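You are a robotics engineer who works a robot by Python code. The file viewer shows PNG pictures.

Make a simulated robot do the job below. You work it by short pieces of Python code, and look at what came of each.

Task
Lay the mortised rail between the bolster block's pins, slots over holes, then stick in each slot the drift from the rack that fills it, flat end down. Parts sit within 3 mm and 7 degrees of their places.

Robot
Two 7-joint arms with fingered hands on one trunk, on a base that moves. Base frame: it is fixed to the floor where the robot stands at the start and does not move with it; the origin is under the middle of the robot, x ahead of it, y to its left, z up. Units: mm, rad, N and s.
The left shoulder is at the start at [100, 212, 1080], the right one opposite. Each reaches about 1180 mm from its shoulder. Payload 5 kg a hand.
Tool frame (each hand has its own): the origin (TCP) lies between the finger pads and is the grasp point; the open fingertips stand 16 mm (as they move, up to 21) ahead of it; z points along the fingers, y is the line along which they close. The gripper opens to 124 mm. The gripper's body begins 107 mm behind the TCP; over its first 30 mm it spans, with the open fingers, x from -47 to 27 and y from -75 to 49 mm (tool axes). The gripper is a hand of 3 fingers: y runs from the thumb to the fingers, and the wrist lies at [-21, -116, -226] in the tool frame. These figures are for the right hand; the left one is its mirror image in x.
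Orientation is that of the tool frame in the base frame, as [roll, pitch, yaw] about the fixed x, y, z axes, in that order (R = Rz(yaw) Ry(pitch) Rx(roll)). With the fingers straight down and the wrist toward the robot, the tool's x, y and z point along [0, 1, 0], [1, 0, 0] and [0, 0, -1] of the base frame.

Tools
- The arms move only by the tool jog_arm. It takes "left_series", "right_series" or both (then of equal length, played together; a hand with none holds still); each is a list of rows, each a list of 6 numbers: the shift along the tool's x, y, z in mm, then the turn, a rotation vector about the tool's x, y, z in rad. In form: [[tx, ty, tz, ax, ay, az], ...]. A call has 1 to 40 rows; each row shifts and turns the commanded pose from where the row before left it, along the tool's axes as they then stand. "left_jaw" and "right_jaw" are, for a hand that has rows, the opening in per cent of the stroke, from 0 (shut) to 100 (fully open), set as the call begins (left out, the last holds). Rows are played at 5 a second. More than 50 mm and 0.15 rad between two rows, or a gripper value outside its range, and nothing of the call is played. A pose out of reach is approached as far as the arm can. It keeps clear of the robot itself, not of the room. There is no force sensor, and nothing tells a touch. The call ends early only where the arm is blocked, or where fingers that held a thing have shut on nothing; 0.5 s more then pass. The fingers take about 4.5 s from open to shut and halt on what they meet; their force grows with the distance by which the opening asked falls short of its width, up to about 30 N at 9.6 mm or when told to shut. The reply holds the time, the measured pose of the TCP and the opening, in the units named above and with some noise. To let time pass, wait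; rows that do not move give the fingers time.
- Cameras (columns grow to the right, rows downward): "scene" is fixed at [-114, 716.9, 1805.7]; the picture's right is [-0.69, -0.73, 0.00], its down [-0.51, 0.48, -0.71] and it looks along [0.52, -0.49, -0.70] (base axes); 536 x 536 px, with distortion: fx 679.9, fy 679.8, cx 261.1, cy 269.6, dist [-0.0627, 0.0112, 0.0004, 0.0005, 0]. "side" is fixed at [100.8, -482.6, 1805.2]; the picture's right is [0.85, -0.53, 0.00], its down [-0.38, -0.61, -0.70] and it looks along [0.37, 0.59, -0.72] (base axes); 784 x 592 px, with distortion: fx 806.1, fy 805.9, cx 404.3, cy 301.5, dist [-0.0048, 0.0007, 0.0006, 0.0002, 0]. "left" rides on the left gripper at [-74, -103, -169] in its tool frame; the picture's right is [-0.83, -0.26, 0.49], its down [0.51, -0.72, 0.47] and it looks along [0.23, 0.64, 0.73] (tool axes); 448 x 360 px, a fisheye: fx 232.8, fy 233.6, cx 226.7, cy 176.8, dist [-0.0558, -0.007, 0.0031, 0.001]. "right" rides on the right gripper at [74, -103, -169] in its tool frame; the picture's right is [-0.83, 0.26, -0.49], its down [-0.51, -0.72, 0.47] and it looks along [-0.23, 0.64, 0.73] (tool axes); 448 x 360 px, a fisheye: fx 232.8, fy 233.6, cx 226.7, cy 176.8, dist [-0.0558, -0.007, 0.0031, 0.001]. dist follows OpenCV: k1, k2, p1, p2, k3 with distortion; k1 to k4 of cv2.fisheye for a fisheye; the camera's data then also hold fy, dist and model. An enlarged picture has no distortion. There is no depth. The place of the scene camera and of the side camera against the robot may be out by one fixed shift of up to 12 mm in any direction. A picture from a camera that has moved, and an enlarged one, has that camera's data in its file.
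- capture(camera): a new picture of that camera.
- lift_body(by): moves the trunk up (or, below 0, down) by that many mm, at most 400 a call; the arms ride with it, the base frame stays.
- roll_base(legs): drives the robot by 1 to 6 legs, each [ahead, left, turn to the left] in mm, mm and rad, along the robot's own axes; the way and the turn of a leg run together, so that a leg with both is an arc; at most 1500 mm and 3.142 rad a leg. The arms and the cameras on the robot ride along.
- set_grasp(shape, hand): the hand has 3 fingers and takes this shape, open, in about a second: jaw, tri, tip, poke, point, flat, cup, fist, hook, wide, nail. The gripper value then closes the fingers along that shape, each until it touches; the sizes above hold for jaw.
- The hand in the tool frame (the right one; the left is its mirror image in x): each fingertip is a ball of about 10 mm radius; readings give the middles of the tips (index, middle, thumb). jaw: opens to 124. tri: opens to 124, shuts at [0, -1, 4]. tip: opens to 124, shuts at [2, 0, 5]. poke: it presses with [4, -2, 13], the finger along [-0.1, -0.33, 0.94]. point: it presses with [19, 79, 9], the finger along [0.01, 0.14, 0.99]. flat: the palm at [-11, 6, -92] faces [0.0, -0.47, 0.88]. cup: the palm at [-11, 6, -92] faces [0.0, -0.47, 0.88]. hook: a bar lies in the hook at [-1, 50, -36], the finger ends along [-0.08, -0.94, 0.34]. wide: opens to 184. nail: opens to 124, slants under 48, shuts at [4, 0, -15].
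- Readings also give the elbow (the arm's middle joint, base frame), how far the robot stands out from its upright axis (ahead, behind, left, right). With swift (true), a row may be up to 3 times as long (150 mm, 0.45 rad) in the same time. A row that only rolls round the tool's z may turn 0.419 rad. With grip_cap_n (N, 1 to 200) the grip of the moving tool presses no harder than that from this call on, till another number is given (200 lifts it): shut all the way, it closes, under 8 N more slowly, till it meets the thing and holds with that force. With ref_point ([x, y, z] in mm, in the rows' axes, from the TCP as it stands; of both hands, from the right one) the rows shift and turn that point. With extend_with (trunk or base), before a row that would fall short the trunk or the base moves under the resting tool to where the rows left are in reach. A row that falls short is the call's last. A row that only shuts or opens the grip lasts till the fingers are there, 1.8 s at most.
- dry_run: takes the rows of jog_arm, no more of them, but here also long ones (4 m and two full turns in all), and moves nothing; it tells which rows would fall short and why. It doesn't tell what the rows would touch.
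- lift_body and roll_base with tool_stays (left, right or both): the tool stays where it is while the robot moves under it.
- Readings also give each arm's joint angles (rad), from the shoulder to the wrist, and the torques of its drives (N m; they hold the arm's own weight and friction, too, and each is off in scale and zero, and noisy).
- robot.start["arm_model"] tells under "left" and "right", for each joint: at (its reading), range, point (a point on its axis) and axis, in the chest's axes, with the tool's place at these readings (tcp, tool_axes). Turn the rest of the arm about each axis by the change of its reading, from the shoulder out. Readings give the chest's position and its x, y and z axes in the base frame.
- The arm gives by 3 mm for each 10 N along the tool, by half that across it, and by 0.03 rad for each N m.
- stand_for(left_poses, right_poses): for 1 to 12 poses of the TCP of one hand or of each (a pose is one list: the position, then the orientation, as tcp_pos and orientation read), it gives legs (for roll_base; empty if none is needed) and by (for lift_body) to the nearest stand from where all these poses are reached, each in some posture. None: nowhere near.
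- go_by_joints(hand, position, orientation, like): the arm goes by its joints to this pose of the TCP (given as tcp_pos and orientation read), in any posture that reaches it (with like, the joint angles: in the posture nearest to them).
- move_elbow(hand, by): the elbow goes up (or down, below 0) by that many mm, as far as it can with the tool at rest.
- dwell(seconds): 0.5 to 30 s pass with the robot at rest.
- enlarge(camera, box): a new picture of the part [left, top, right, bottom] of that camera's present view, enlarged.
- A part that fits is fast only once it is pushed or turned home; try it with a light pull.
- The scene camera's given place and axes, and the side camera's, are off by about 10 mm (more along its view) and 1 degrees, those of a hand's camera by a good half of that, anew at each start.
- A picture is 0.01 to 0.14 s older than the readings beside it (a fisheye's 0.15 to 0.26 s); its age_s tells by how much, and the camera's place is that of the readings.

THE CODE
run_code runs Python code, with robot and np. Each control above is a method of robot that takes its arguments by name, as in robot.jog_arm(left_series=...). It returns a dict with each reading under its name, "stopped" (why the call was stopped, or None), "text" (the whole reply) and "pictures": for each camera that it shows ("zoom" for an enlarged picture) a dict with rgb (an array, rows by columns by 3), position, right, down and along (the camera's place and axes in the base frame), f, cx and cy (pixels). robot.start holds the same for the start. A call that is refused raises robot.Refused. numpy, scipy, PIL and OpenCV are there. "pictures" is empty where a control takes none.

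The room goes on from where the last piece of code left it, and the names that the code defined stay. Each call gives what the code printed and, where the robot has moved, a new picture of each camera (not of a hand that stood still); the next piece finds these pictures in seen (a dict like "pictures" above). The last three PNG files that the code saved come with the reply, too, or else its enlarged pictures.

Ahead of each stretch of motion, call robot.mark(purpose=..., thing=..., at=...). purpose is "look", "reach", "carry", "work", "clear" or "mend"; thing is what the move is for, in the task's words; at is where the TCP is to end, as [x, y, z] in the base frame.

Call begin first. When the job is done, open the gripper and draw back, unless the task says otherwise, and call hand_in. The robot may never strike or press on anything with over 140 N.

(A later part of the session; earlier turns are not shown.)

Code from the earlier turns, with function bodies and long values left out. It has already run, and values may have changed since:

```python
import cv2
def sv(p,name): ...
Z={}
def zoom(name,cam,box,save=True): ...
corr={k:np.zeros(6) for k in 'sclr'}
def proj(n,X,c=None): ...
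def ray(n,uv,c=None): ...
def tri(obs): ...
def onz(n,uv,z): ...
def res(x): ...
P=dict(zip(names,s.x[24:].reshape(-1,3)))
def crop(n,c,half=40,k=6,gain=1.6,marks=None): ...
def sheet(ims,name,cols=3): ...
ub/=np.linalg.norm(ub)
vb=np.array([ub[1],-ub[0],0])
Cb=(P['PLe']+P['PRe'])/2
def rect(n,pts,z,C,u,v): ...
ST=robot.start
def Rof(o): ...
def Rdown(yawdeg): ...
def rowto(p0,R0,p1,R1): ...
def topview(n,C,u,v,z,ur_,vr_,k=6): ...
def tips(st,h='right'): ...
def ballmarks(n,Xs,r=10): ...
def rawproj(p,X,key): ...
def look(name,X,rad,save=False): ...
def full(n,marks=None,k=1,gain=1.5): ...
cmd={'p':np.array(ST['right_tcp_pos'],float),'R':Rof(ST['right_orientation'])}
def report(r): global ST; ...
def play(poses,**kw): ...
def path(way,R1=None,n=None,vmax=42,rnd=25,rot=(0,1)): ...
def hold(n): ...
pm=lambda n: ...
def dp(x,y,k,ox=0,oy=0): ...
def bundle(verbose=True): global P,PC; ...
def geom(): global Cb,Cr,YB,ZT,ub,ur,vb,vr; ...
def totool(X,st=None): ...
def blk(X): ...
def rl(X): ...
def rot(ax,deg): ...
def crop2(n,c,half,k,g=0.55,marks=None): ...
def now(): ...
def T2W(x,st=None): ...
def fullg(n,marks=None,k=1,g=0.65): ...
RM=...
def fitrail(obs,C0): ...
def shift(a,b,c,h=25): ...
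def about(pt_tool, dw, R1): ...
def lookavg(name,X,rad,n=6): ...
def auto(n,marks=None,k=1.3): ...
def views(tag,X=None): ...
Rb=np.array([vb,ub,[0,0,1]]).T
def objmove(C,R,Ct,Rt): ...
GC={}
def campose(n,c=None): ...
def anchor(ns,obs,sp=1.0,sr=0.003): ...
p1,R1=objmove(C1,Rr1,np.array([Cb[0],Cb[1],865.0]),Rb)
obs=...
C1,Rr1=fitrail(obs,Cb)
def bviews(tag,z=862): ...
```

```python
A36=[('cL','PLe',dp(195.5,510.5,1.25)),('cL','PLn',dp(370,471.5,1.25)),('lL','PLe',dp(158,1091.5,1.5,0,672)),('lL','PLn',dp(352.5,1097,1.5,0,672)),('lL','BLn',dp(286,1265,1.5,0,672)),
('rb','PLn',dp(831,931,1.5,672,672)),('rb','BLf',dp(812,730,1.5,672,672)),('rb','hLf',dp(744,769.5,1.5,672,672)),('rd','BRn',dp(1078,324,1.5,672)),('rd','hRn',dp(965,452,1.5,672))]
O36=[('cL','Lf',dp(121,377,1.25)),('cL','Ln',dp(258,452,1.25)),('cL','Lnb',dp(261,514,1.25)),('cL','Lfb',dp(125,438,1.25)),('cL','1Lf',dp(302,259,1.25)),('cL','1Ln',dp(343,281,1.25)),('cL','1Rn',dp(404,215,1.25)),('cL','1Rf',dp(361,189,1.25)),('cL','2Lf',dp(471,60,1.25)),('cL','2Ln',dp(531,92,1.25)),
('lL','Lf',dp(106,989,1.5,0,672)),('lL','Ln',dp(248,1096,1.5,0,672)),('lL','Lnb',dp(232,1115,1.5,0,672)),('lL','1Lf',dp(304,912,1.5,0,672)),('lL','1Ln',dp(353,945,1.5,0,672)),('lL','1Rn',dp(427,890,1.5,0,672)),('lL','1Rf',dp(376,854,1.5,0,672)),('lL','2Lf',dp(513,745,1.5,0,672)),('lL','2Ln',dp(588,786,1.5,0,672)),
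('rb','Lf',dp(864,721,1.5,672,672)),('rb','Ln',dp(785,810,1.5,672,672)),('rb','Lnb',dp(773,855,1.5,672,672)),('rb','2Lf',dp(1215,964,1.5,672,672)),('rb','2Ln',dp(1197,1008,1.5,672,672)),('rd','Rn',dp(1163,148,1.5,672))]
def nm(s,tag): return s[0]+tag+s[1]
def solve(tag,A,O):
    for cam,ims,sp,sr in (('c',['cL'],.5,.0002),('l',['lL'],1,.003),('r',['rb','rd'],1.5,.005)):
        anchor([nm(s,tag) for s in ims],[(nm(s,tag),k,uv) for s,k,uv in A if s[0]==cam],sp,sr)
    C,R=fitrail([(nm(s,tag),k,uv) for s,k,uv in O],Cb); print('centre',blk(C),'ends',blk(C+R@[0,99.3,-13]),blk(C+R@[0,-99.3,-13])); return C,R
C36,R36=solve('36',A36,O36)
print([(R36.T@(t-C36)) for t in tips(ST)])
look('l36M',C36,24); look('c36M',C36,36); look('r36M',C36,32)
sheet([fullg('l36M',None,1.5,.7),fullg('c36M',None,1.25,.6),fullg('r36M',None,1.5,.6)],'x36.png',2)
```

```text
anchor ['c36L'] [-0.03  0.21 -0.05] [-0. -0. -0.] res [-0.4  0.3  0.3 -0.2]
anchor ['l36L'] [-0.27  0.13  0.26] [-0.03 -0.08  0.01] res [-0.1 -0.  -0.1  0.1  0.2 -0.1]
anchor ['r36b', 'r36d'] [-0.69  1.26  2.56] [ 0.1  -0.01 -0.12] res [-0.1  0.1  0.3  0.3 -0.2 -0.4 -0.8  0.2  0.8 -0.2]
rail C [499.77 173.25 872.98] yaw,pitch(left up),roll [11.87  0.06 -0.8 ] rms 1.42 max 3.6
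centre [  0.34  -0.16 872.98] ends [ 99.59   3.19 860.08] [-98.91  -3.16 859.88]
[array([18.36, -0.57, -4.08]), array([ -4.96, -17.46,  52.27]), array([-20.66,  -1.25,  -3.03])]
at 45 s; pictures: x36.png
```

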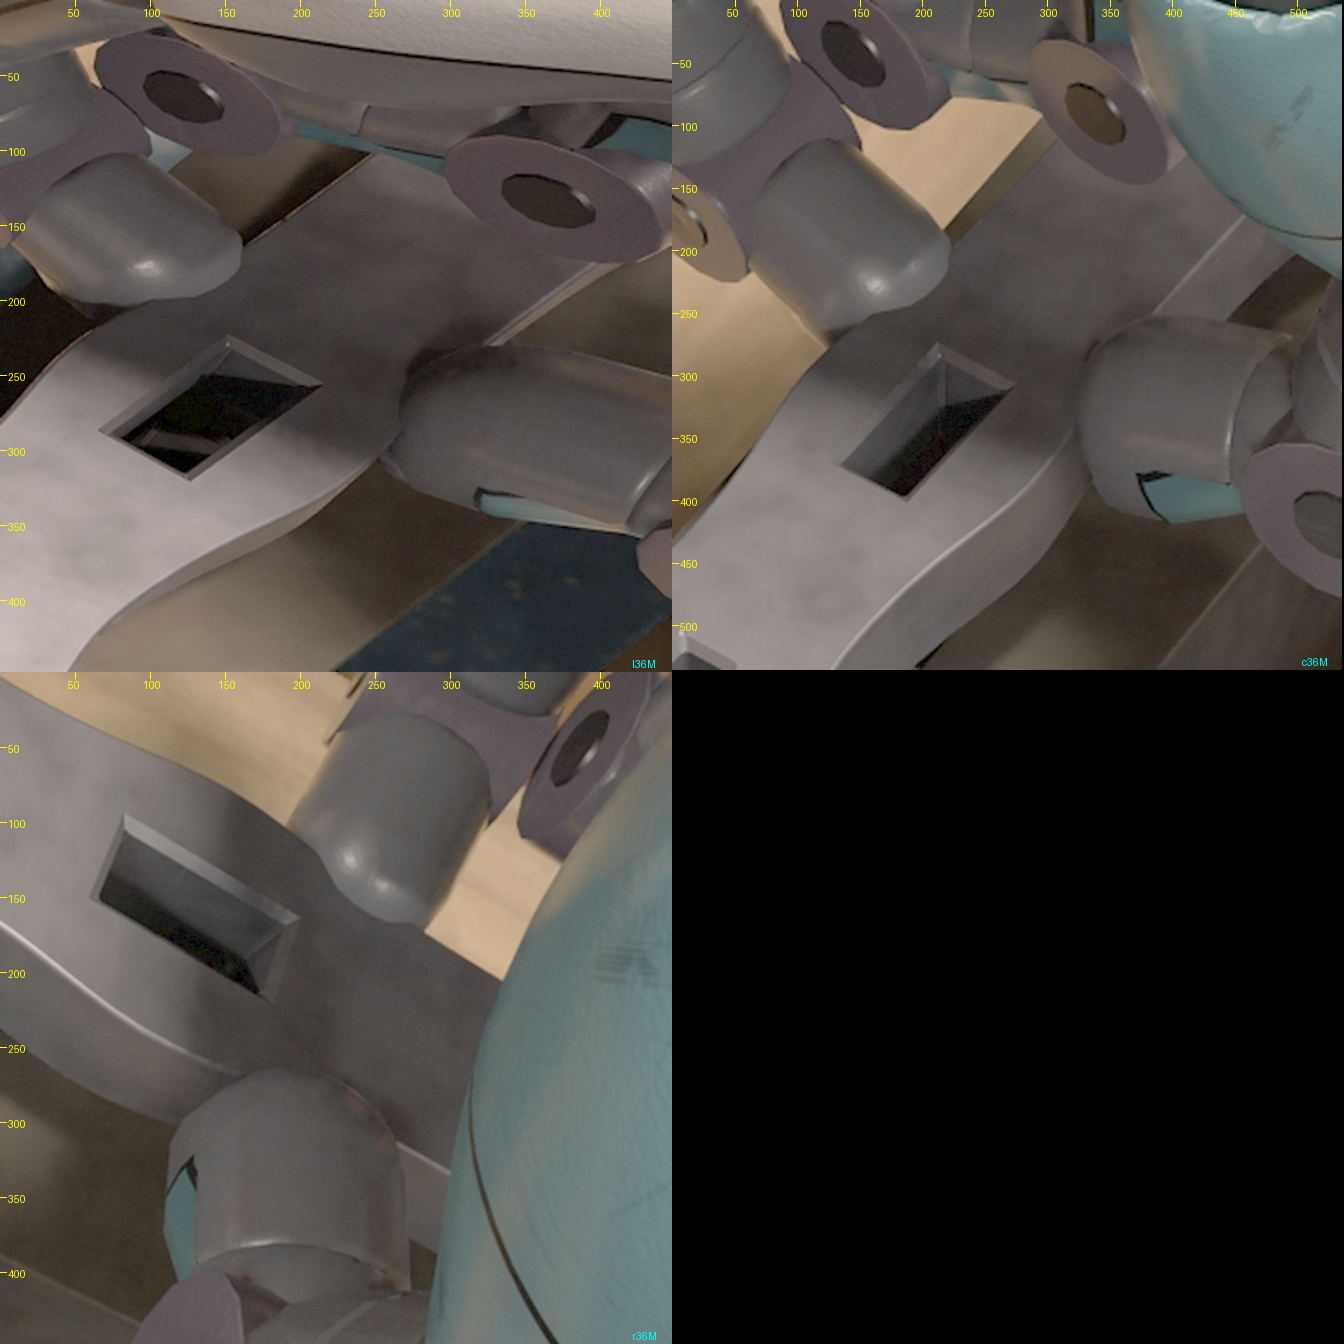

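```python
def track(tag0,tag,A,O,C0,R0,Cp,Rp):
    def one(s,X0,X1,uv):
        n0,n1=nm(s,tag0),nm(s,tag)
        g=lambda n: cv2.GaussianBlur(cv2.cvtColor(Z[n]['rgb'].astype(np.uint8),cv2.COLOR_RGB2GRAY).astype(np.float32),(0,0),0.8)
        pr=np.array(uv)+proj(n1,X1,corr[s[0]]+GC[n0])-proj(n0,X0); h=12;S=26
        T=cv2.getRectSubPix(g(n0),(2*h+1,2*h+1),tuple(map(float,uv))); W=cv2.getRectSubPix(g(n1),(2*(h+S)+1,2*(h+S)+1),tuple(map(float,pr)))
        M=cv2.matchTemplate(W,T,cv2.TM_CCOEFF_NORMED); _,v,_,l=cv2.minMaxLoc(M)
        if v<0.9 or not(0<l[0]<2*S and 0<l[1]<2*S): return None
        sub=lambda m: 0.5*(m[0]-m[2])/(m[0]-2*m[1]+m[2])
        return pr+[l[0]+sub(M[l[1],l[0]-1:l[0]+2])-S,l[1]+sub(M[l[1]-1:l[1]+2,l[0]])-S]
    A1=[(s,k,one(s,P[k],P[k],uv)) for s,k,uv in A]; O1=[(s,k,one(s,C0+R0@RM[k],Cp+Rp@RM[k],uv)) for s,k,uv in O]
    print('lost',[(s,k) for s,k,uv in A1+O1 if uv is None])
    return [a for a in A1 if a[2] is not None],[a for a in O1 if a[2] is not None]
Rt=rot([0,0,1],YB-11.87)@R36; Ct=np.array([Cb[0],Cb[1],873.8])
p1,R1=objmove(C36,R36,Ct,Rt)
r=play(path([p1],R1,n=4))
ST22=ST
bviews('37')
A37,O37=track('36','37',A36,O36,C36,R36,Ct,Rt)
C37,R37=solve('37',A37,O37)
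```

```text
t 46.2 stopped None pos [498.1, 167.5, 855.1] cmd [499.61 167.09 855.02] ori [3.104, -0.005, 1.821] dR [ 0.15 -0.24  0.11]
 gap 20.2 [[4.6, 21.0, -14.8], [-11.9, -1.5, -71.6], [4.2, -18.0, -16.5]] tq [36.25, 3.6, 19.35, -3.39, -1.75, -0.69, 0.28]
 q [2.478, 0.199, -1.775, 2.323, 1.009, -1.504, 1.957] elbow [562.7, -272.3, 1201.2] chest [85.6, 0.4, 1089.3] L [520.9, 457.4, 1060.0] [-0.8, 2.2, 0.001]
lost [('cL', 'Lf')]
anchor ['c37L'] [-0.03  0.2  -0.05] [-0. -0. -0.] res [-0.3  0.3  0.3 -0.3]
anchor ['l37L'] [-0.26  0.03  0.19] [-0.04 -0.06 -0.03] res [-0.3 -0.  -0.2  0.1  0.4 -0.1]
anchor ['r37b', 'r37d'] [-0.68 -1.89  1.28] [-0.36  0.31  0.06] res [-0.2 -0.4  0.5  0.1 -0.1  0.1 -1.1 -0.2  1.1  0.3]
rail C [500.33 173.24 873.79] yaw,pitch(left up),roll [13.26 -0.07 -0.66] rms 1.13 max 3.0
centre [  0.19   0.38 873.79] ends [ 99.47   1.3  860.67] [-99.13  -0.24 860.91]
at 46 s; pictures: scene, side, v37.png
```

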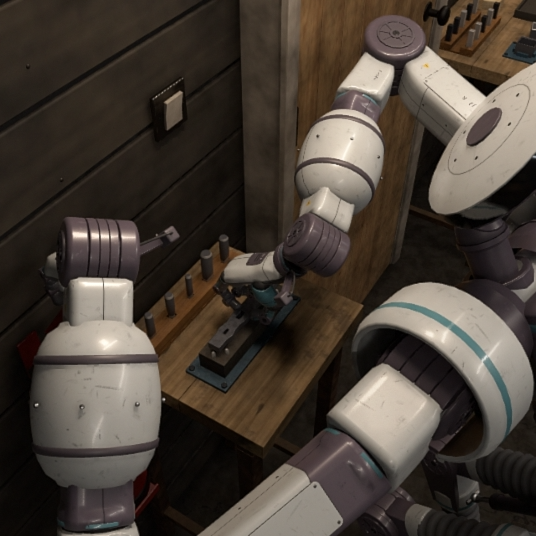

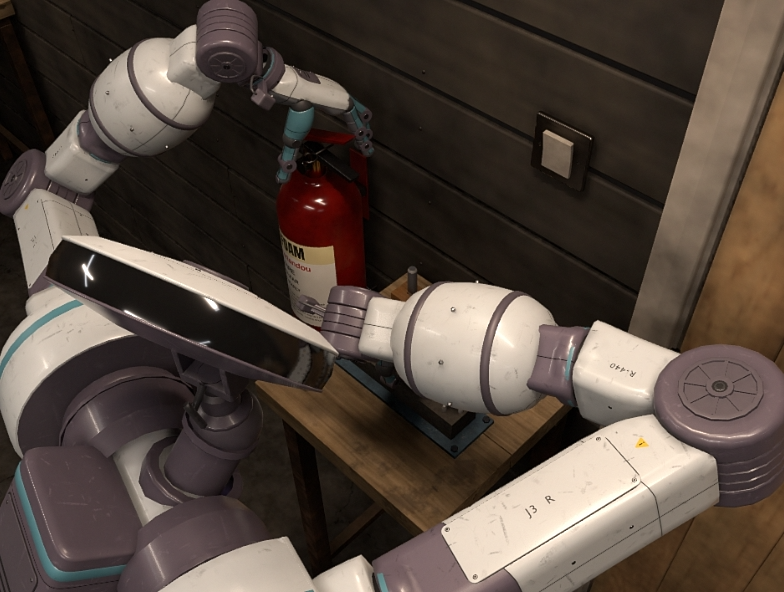

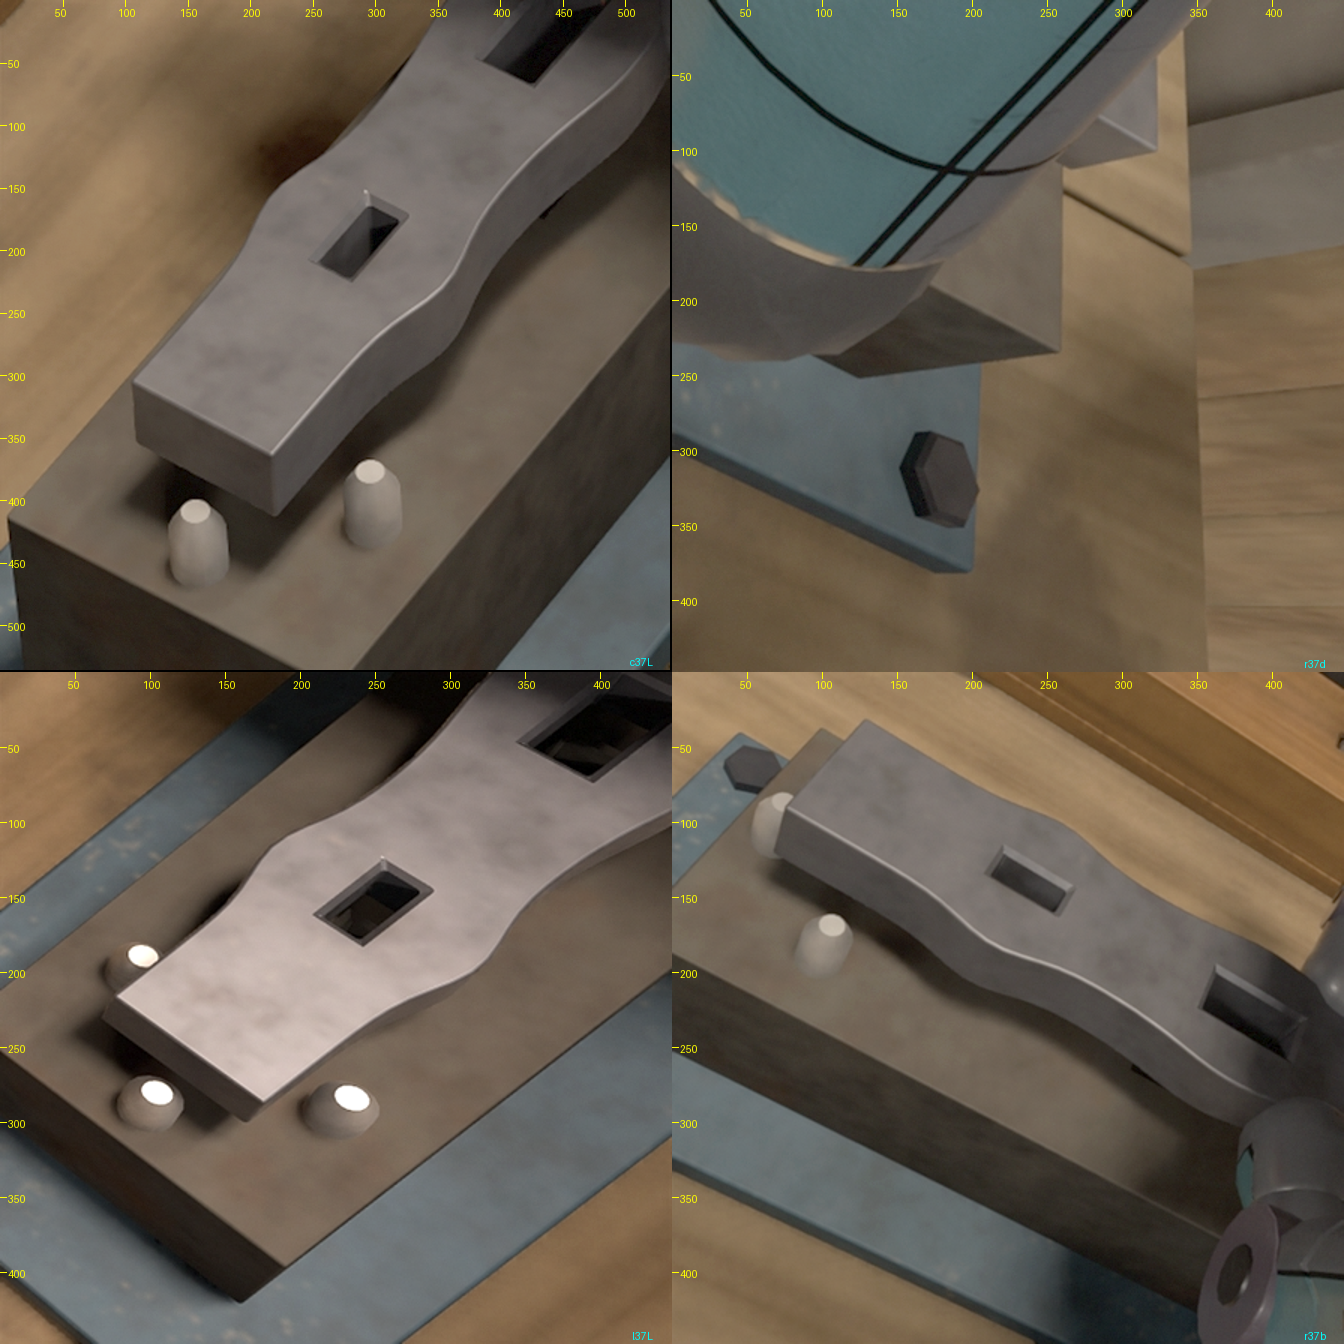

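```python
Rt=rot([0,0,1],0.7)@R37; Ct=np.array([Cb[0],Cb[1],869.3])-0.1*vb
p1,R1=objmove(C37,R37,Ct,Rt)
robot.mark(purpose='carry',thing='mortised rail',at=[499.3,167.5,841.])
z0=cmd['p'][2]
r=play([(p1*[1,1,0]+[0,0,z0-0.3],R1),(p1*[1,1,0]+[0,0,z0-2.2],R1),(p1,R1)])
ST23=ST
bviews('38')
A38,O38=track('37','38',A37,O37,C37,R37,Ct,Rt)
C38,R38=solve('38',A38,O38)
```

```text
t 47.0 stopped None pos [499.1, 166.6, 850.8] cmd [499.26 166.77 850.53] ori [3.105, -0.003, 1.829] dR [ 0.03 -0.21 -0.13]
 gap 20.2 [[4.6, 21.0, -14.8], [-11.9, -1.5, -71.6], [4.2, -18.0, -16.5]] tq [36.51, 4.31, 19.79, -2.85, -1.84, -0.75, 0.32]
 q [2.471, 0.201, -1.782, 2.325, 0.997, -1.499, 1.951] elbow [564.0, -273.6, 1197.4] chest [85.6, 0.3, 1089.3] L [520.9, 457.2, 1060.0] [-0.8, 2.2, 0.001]
lost [('rb', 'Lf'), ('rb', 'Ln')]
anchor ['c38L'] [-0.03  0.2  -0.06] [-0. -0. -0.] res [-0.4  0.4  0.4 -0.3]
anchor ['l38L'] [-0.3   0.08  0.24] [-0.06 -0.08 -0.04] res [-0.3 -0.  -0.3  0.1  0.6 -0.1]
anchor ['r38b', 'r38d'] [0.04 0.58 0.53] [ 0.46  0.38 -0.08] res [-0.4 -0.7  0.4  0.1 -0.2  0.7 -0.2  1.8  0.3 -1.9]
rail C [499.82 172.53 870.48] yaw,pitch(left up),roll [14.41 -0.04 -1.62] rms 1.36 max 3.3
centre [ -0.38  -0.29 870.48] ends [ 98.91  -1.14 857.41] [-99.68   1.29 857.55]
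at 47 s; pictures: scene, right, side, v38.png
```

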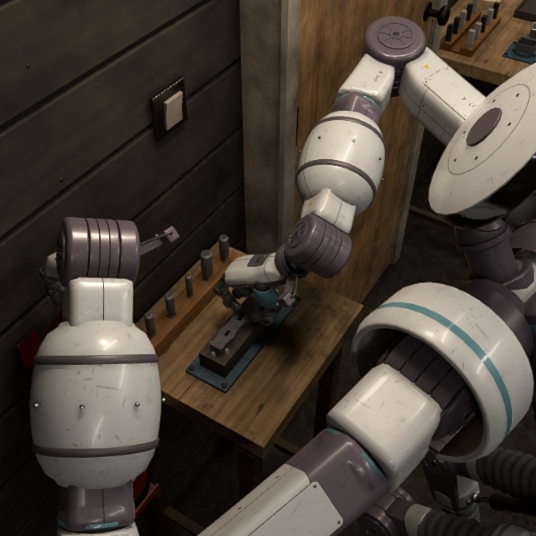

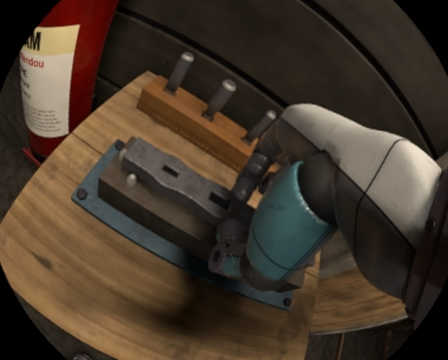

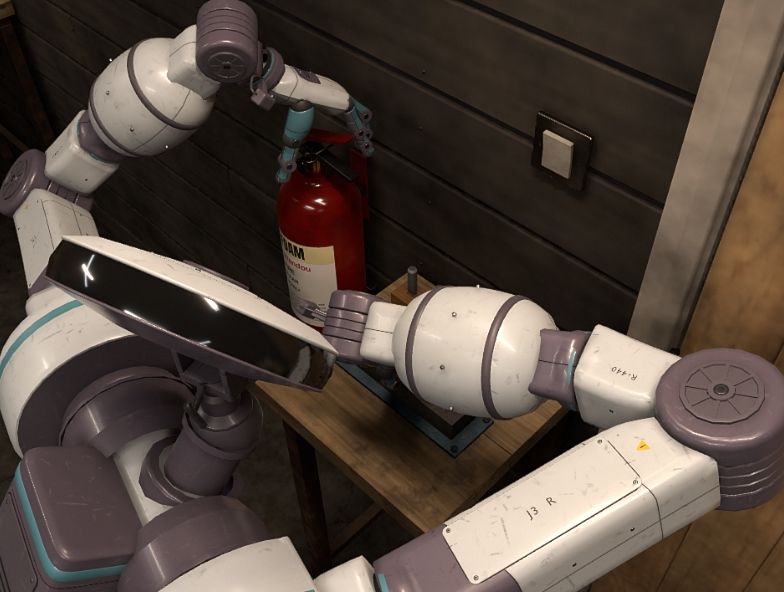

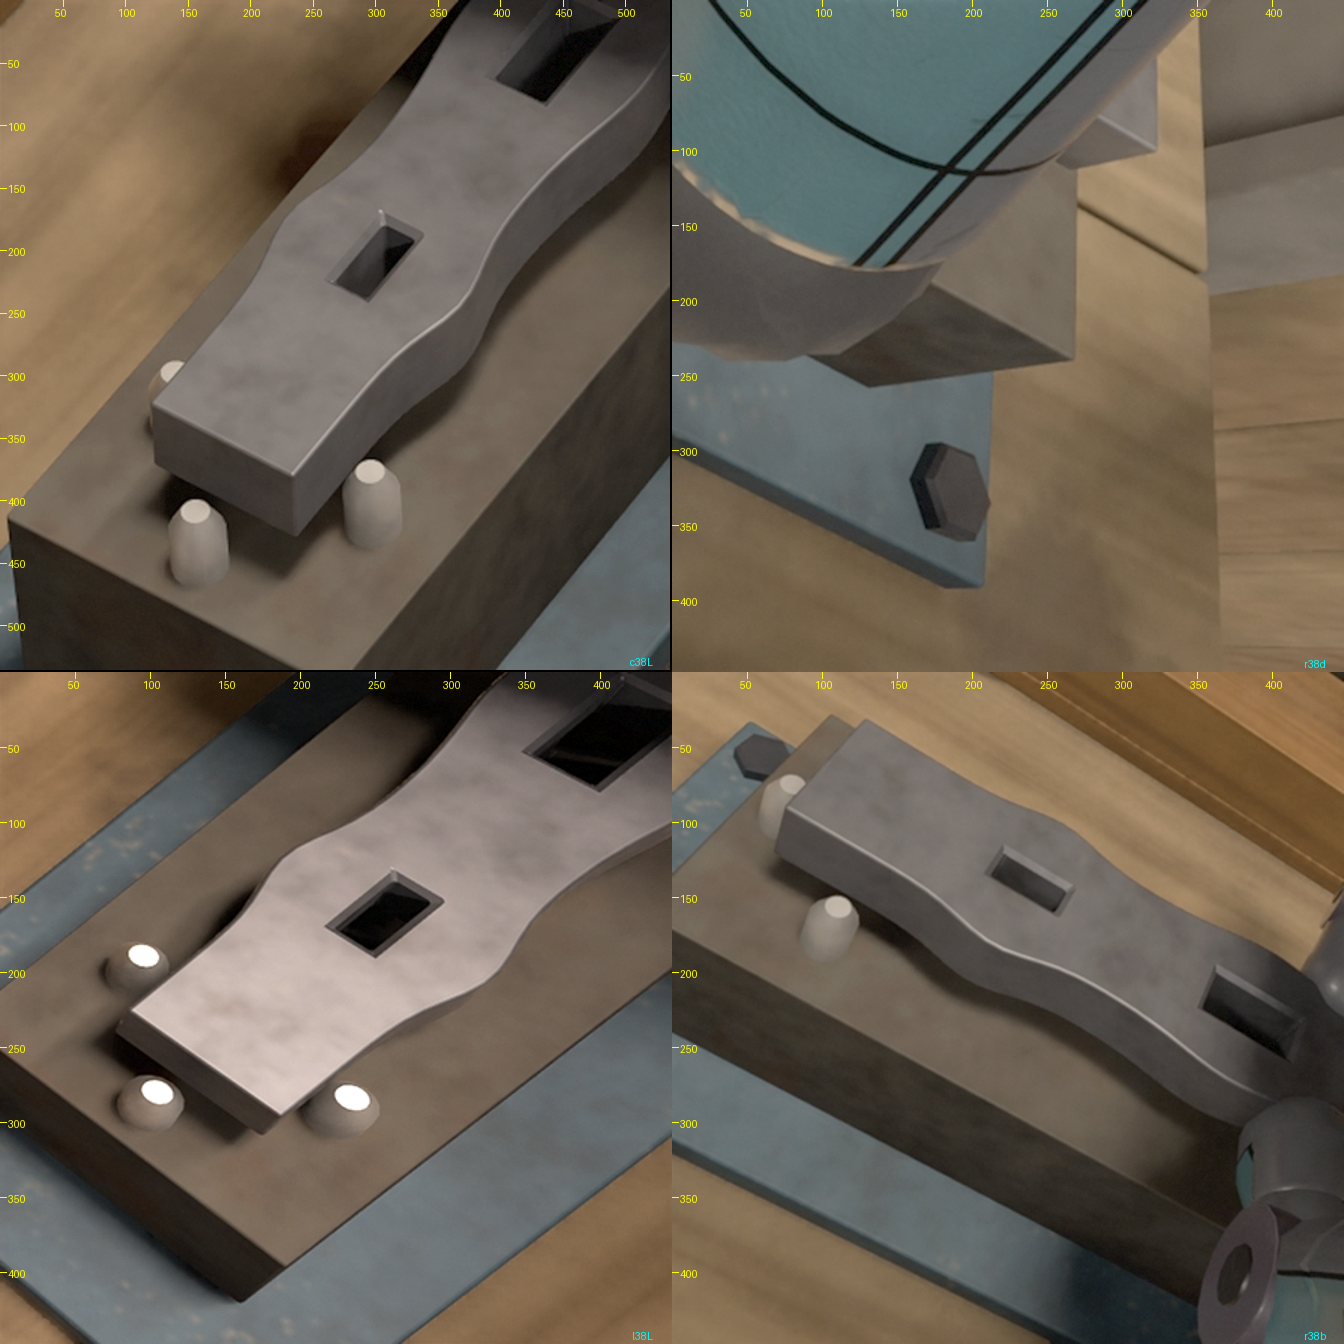

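```python
Rt=rot([0,0,1],-0.45)@rot(ub,0.8)@R38; Ct=np.array([Cb[0],Cb[1],863.0])
p1,R1=objmove(C38,R38,Ct,Rt)
z0=cmd['p'][2]
r=play([(p1*[1,1,0]+[0,0,z],R1) for z in np.linspace(z0,p1[2],6)[1:]])
ST24=ST
bviews('39')
A39,O39=track('38','39',A38,O38,C38,R38,Ct,Rt)
C39,R39=solve('39',A39,O39)
```

```text
t 48.3 stopped None pos [499.3, 168.7, 842.9] cmd [499.14 167.15 843.08] ori [3.125, -0.003, 1.826] dR [-0.08  0.12  0.15]
 gap 20.2 [[4.6, 21.0, -14.8], [-11.9, -1.5, -71.6], [4.2, -18.0, -16.5]] tq [36.52, 3.9, 19.52, -2.42, -1.81, -0.81, 0.38]
 q [2.457, 0.201, -1.787, 2.316, 1.0, -1.494, 1.948] elbow [562.5, -274.8, 1191.1] chest [85.6, 0.3, 1089.3] L [520.9, 457.2, 1060.0] [-0.8, 2.2, 0.001]
lost [('cL', 'Lnb')]
anchor ['c39L'] [-0.04  0.22 -0.07] [-0. -0. -0.] res [-0.5  0.4  0.5 -0.4]
anchor ['l39L'] [-0.37  0.08  0.24] [-0.07 -0.08 -0.05] res [-0.5 -0.  -0.3  0.1  0.7 -0.1]
anchor ['r39b', 'r39d'] [-0.55 -0.8   0.86] [ 0.24  0.31 -0.16] res [-0.4 -0.3  0.4 -0.2  0.   0.6 -0.4  0.8  0.5 -0.8]
rail C [500.18 173.11 863.67] yaw,pitch(left up),roll [13.83  0.21 -4.88] rms 2.84 max 10.4
centre [  0.1    0.2  863.67] ends [ 99.45   1.09 851.08] [-99.15   1.52 850.35]
at 48 s; pictures: scene, right, side, v39.png
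```

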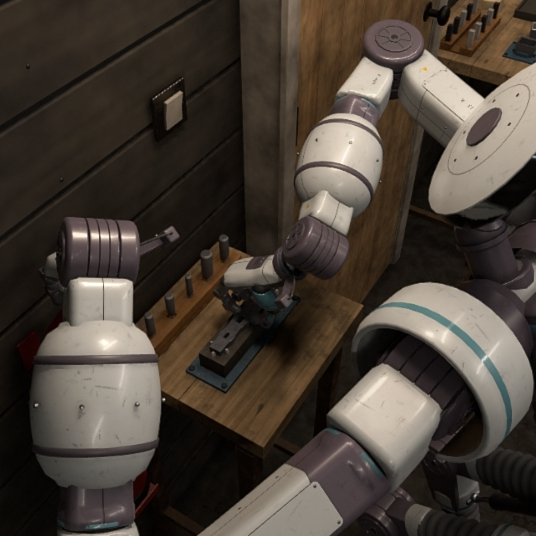

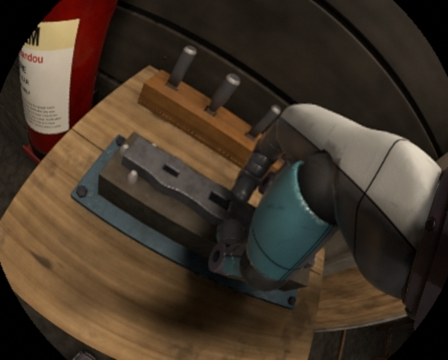

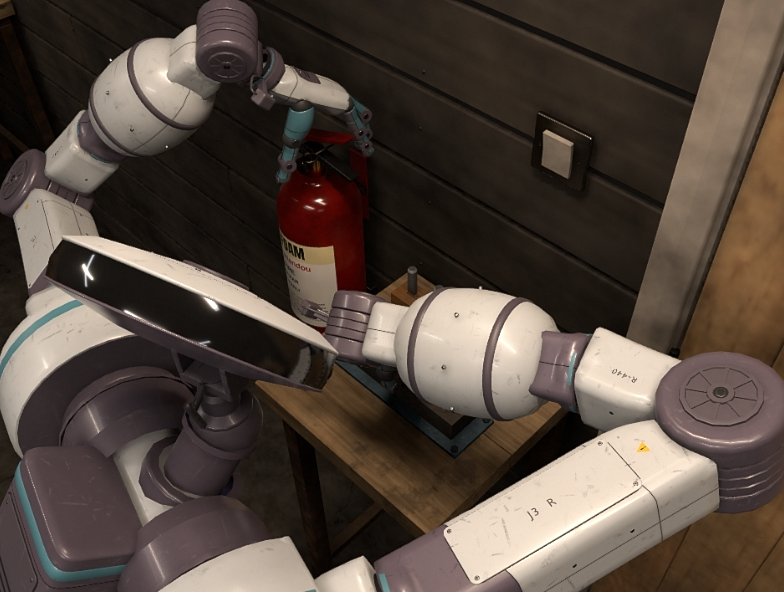

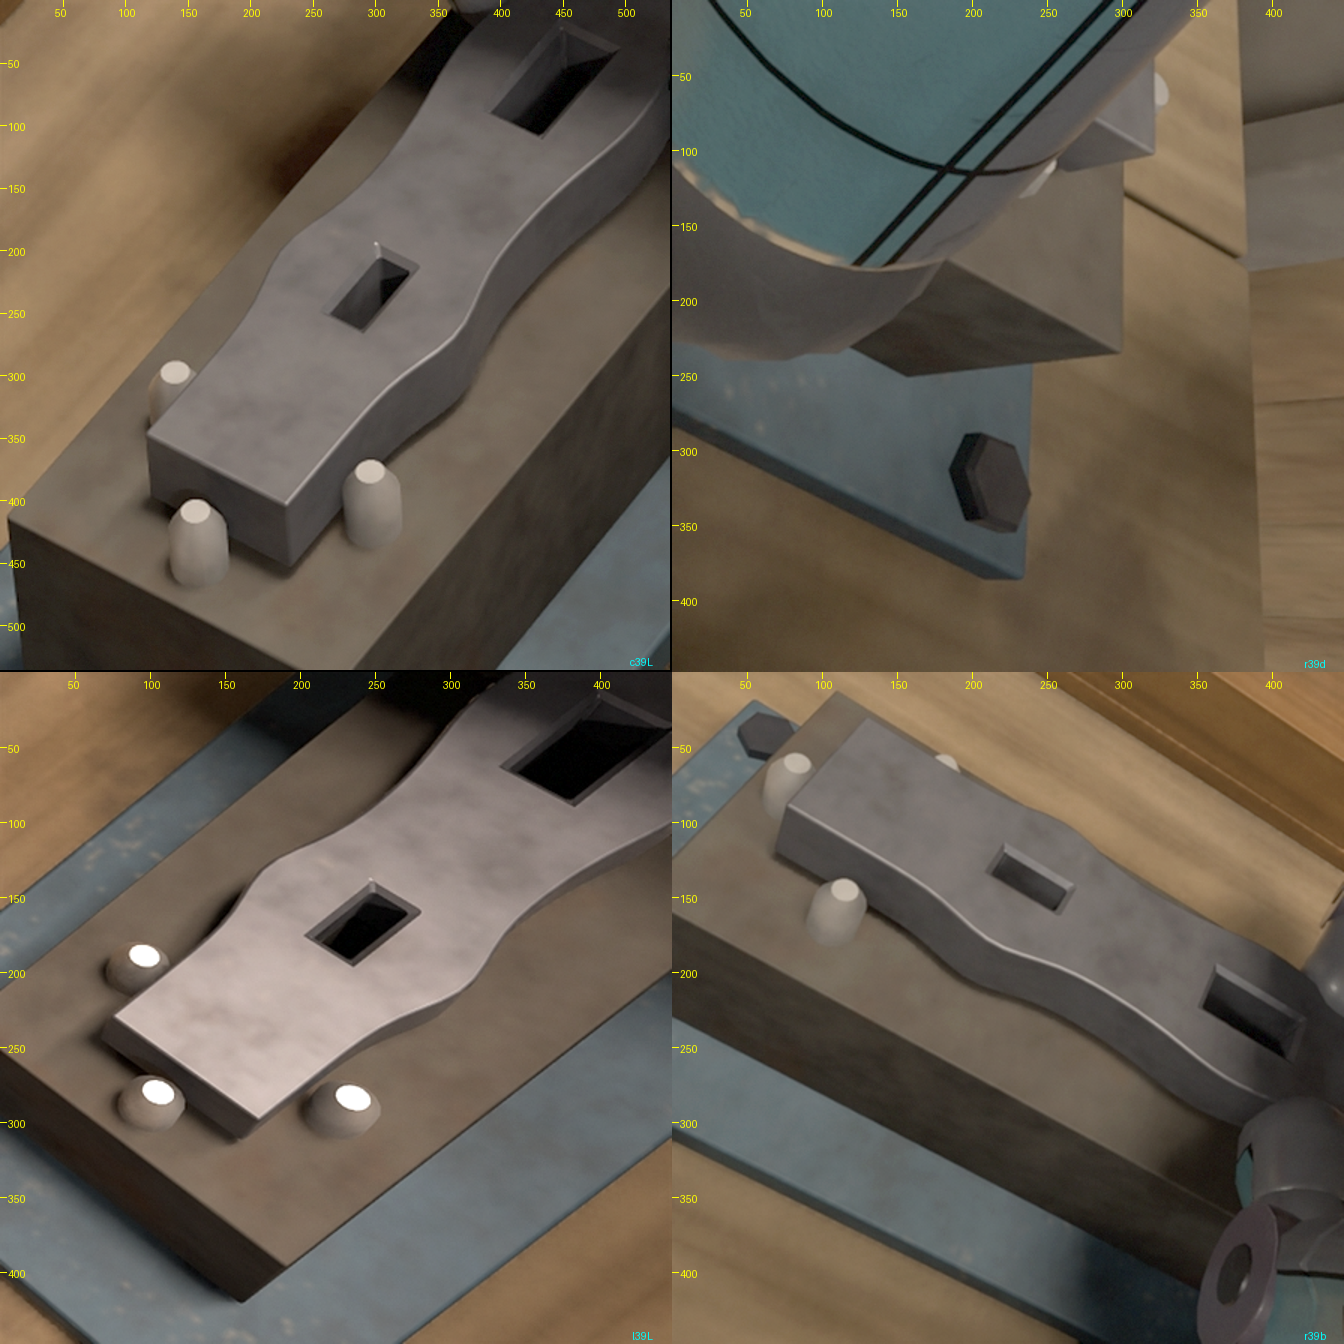

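```python
r=play(path([cmd['p']+[0,0,-4.2]-0.2*vb],n=3))
robot.mark(purpose='clear',thing='mortised rail',at=[505.,170.,900.])
r=play(hold(1),right_jaw=28)
ST25=ST
bviews('40')
```

```text
t 49.2 stopped None pos [499.3, 167.4, 839.8] cmd [498.94 167.1  838.88] ori [3.125, -0.003, 1.824] dR [-0.08  0.12  0.03]
 gap 20.4 [[4.6, 21.0, -14.8], [-11.9, -1.5, -71.6], [4.2, -18.0, -16.5]] tq [35.08, 2.89, 18.04, -2.13, -1.25, -0.44, 0.28]
 q [2.454, 0.199, -1.789, 2.314, 0.995, -1.496, 1.95] elbow [566.2, -272.5, 1185.4] chest [85.4, 0.1, 1089.4] L [520.7, 457.0, 1060.2] [-0.8, 2.2, 0.001]
t 50.7 stopped None pos [499.2, 169.5, 840.8] cmd [498.94 167.1  838.88] ori [3.12, -0.005, 1.827] dR [ 0.1  -0.13  0.2 ]
 gap 41.8 [[4.3, 29.3, -15.4], [-13.6, -3.9, -57.5], [3.3, -30.2, -17.0]] tq [32.87, 2.59, 15.44, -1.66, -0.75, -0.45, 0.22]
 q [2.45, 0.199, -1.791, 2.316, 0.99, -1.494, 1.95] elbow [563.0, -270.9, 1186.6] chest [85.2, 0.7, 1090.2] L [520.4, 457.1, 1060.3] [-0.8, 2.2, 0.001]
at 51 s; pictures: scene, right, side, v40.png
```

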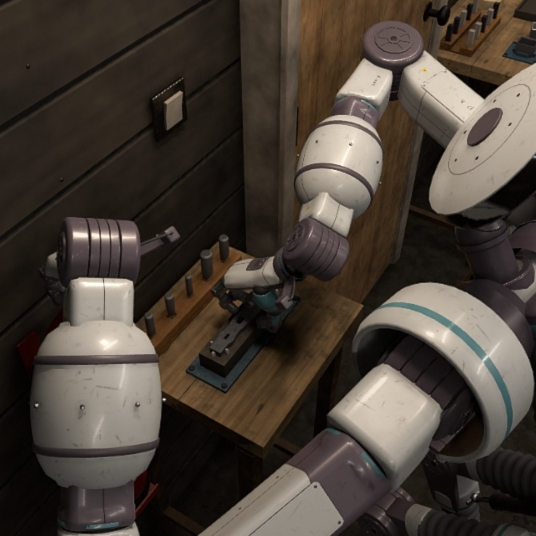

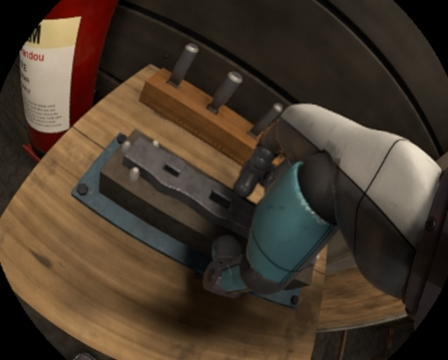

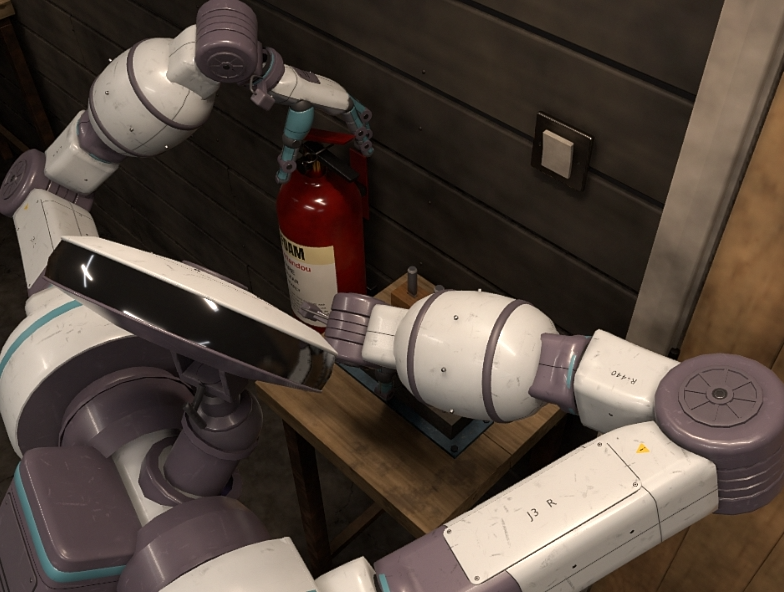

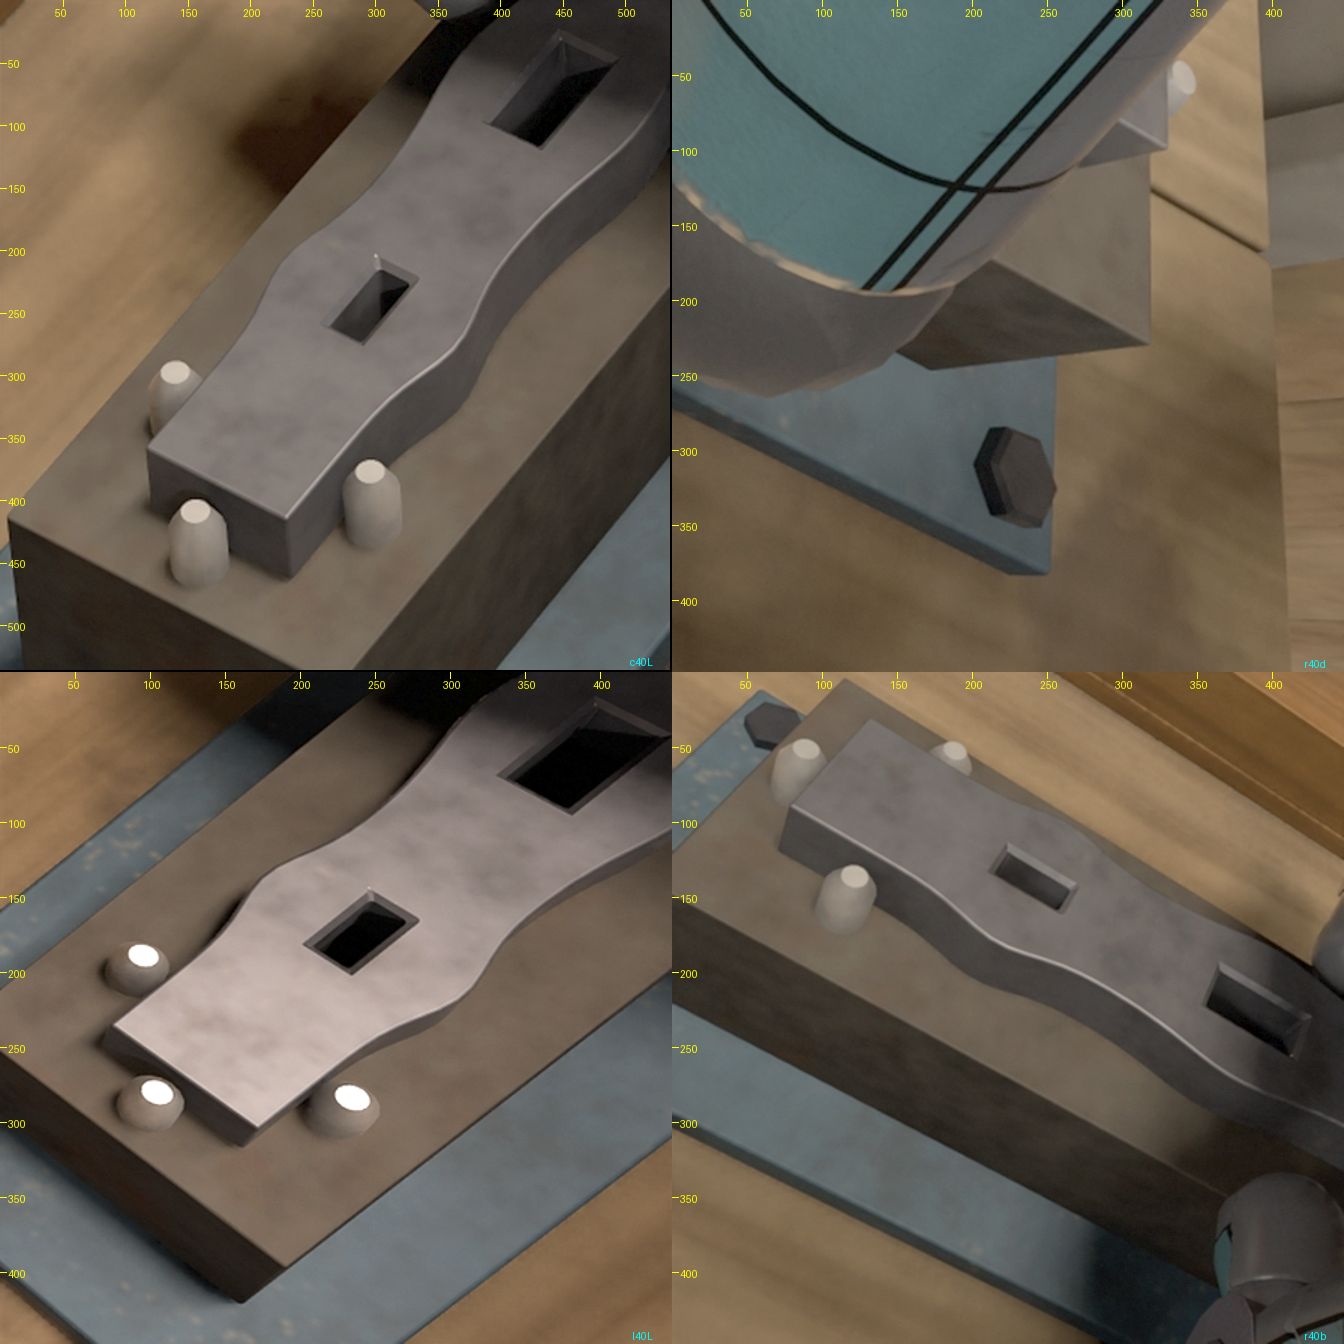

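```python
def undist(cam,uv):
    p=robot.start['pictures'][cam]; K=np.array([[p['f'],0,p['cx']],[0,p['fy'],p['cy']],[0,0,1]]); Z[cam[0].replace('s','c' if cam=='scene' else 's')+'_0']=p
    return cv2.undistortPoints(np.array([[uv]],float),K,np.array(p['dist']),P=K)[0,0]
X,e=tri([('s_0',undist('side',(557,155))),('c_0',undist('scene',(175,110)))]); print('switch',X,blk(X),e)
X,e=tri([('sA',(213,41)),('r3',dp(58,1099,1.7,0,761))]); print('wall nail',X,blk(X),e)
DD={}
for k,n,w in (('D1','sA',72),('D3','sA',60),('D5','sB',88)):
    DD[k]=w*np.linalg.norm(P[k]-Z[n]['position'])/Z[n]['f']; print(k,P[k],blk(P[k]),DD[k])
robot.mark(purpose='clear',thing='mortised rail',at=[503.,190.,905.])
r=play(path([cmd['p']+[0,0,45],Cb*[1,1,0]+[0,0,905]+16*ub+7*vb],Rdown(YB),n=5,rnd=15))
r=robot.set_grasp(shape='tri',hand='right'); report(r)
```

```text
switch [ 701.12  138.61 1194.85] [ -81.02  187.25 1194.85] [0.005299026244000208, 0.005299026244111381]
wall nail [658.59 386.82 823.32] [170.2  204.73 823.32] [0.1481376837151969, 0.14813768371526417]
D1 [597.77 319.76 897.79] [119.46 129.76 897.79] 15.830110306919869
D3 [626.07 203.74 894.77] [  0.03 129.76 894.77] 12.648311807181901
D5 [654.12  87.57 900.88] [-119.48  129.5   900.88] 18.886714524527505
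t 52.3 stopped None pos [502.5, 193.2, 905.2] cmd [503.02 190.17 905.  ] ori [3.138, 0.001, 1.816] dR [-0.01 -0.21  0.34]
 gap 35.6 [[3.8, 27.6, -14.1], [-12.5, -3.5, -56.7], [2.5, -28.5, -16.2]] tq [34.67, 4.63, 17.69, -4.01, -1.24, -0.48, 0.23]
 q [2.531, 0.171, -1.682, 2.246, 1.157, -1.51, 1.883] elbow [553.4, -256.0, 1227.1] chest [84.7, -0.0, 1091.0] L [520.6, 457.2, 1060.3] [-0.8, 2.2, 0.001]
t 53.2 stopped None pos [502.6, 193.1, 905.1] cmd [503.02 190.17 905.  ] ori [3.138, 0.001, 1.816] dR [-0.01 -0.21  0.34]
 gap 111.6 [[12.3, 70.1, 4.4], [-13.1, 63.7, 4.8], [2.1, -68.7, 2.6]] tq [34.9, 4.74, 18.0, -3.91, -1.27, -0.58, 0.26]
 q [2.529, 0.171, -1.682, 2.246, 1.155, -1.51, 1.883] elbow [553.4, -256.0, 1227.1] chest [84.8, -0.0, 1091.1] L [520.6, 457.2, 1060.2] [-0.8, 2.2, 0.001]
at 53 s; pictures: scene, right, side
```

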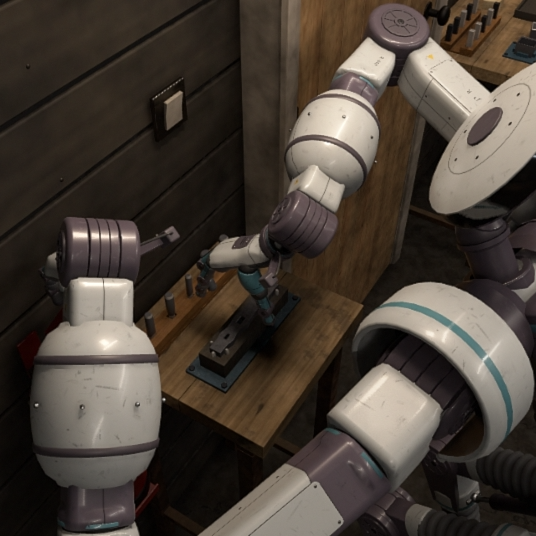

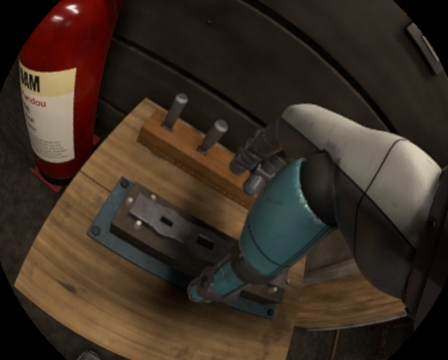

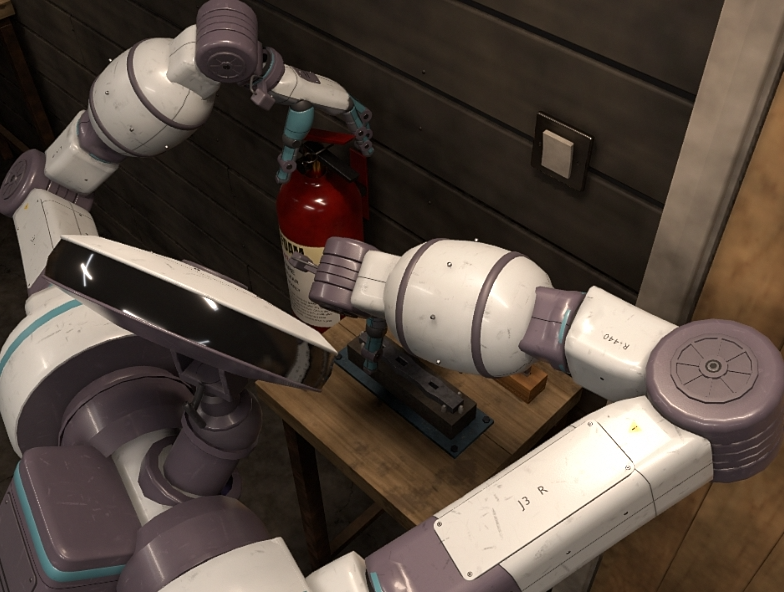

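```python
look('s41',Cb*[1,1,0]+[0,0,858]-72*ub,42); look('c41',Cb*[1,1,0]+[0,0,858]+62*ub,52)
sheet([fullg('s41',None,1,.6),fullg('c41',None,1.25,.7)],'v41.png',2)
Rd=Rdown(YB-12)
robot.mark(purpose='reach',thing='drift for the right slot',at=[float(P['D1'][0]),float(P['D1'][1]),887.])
hov=P['D1']*[1,1,0]+[0,0,928]
r=play(path([cmd['p']+40*ub+10*vb+[0,0,28],hov-40*vb+[0,0,10],hov],Rd,n=13,rnd=40),right_jaw=23)
ST26=ST
def dviews(tag,X,rad=40,cams='clrs'):
    for c in cams: look(c+tag,X,rad)
    sheet([fullg(c+tag,ballmarks(c+tag,tips(ST),9),{'c':1.25,'l':1.5,'r':1.5,'s':.85}[c],.65) for c in cams],'v'+tag+'.png',2)
dviews('42',P['D1']+[0,0,12],48)
```

```text
t 58.7 stopped None pos [597.8, 320.5, 928.4] cmd [597.77 319.76 928.  ] ori [-3.139, 0.0, 1.604] dR [-0.    0.15  0.2 ]
 gap 29.2 [[12.1, 22.9, 5.2], [-13.1, 24.0, 4.4], [-0.3, -24.9, 3.5]] tq [37.35, 6.76, 19.64, -3.81, -1.22, -0.41, 0.26]
 q [2.466, -0.08, -1.628, 1.765, 1.185, -1.6, 1.82] elbow [559.2, -138.1, 1199.5] chest [83.5, -1.0, 1093.7] L [520.6, 457.1, 1060.3] [-0.8, 2.2, 0.001]
at 59 s; pictures: scene, right, side, v41.png, v42.png
```

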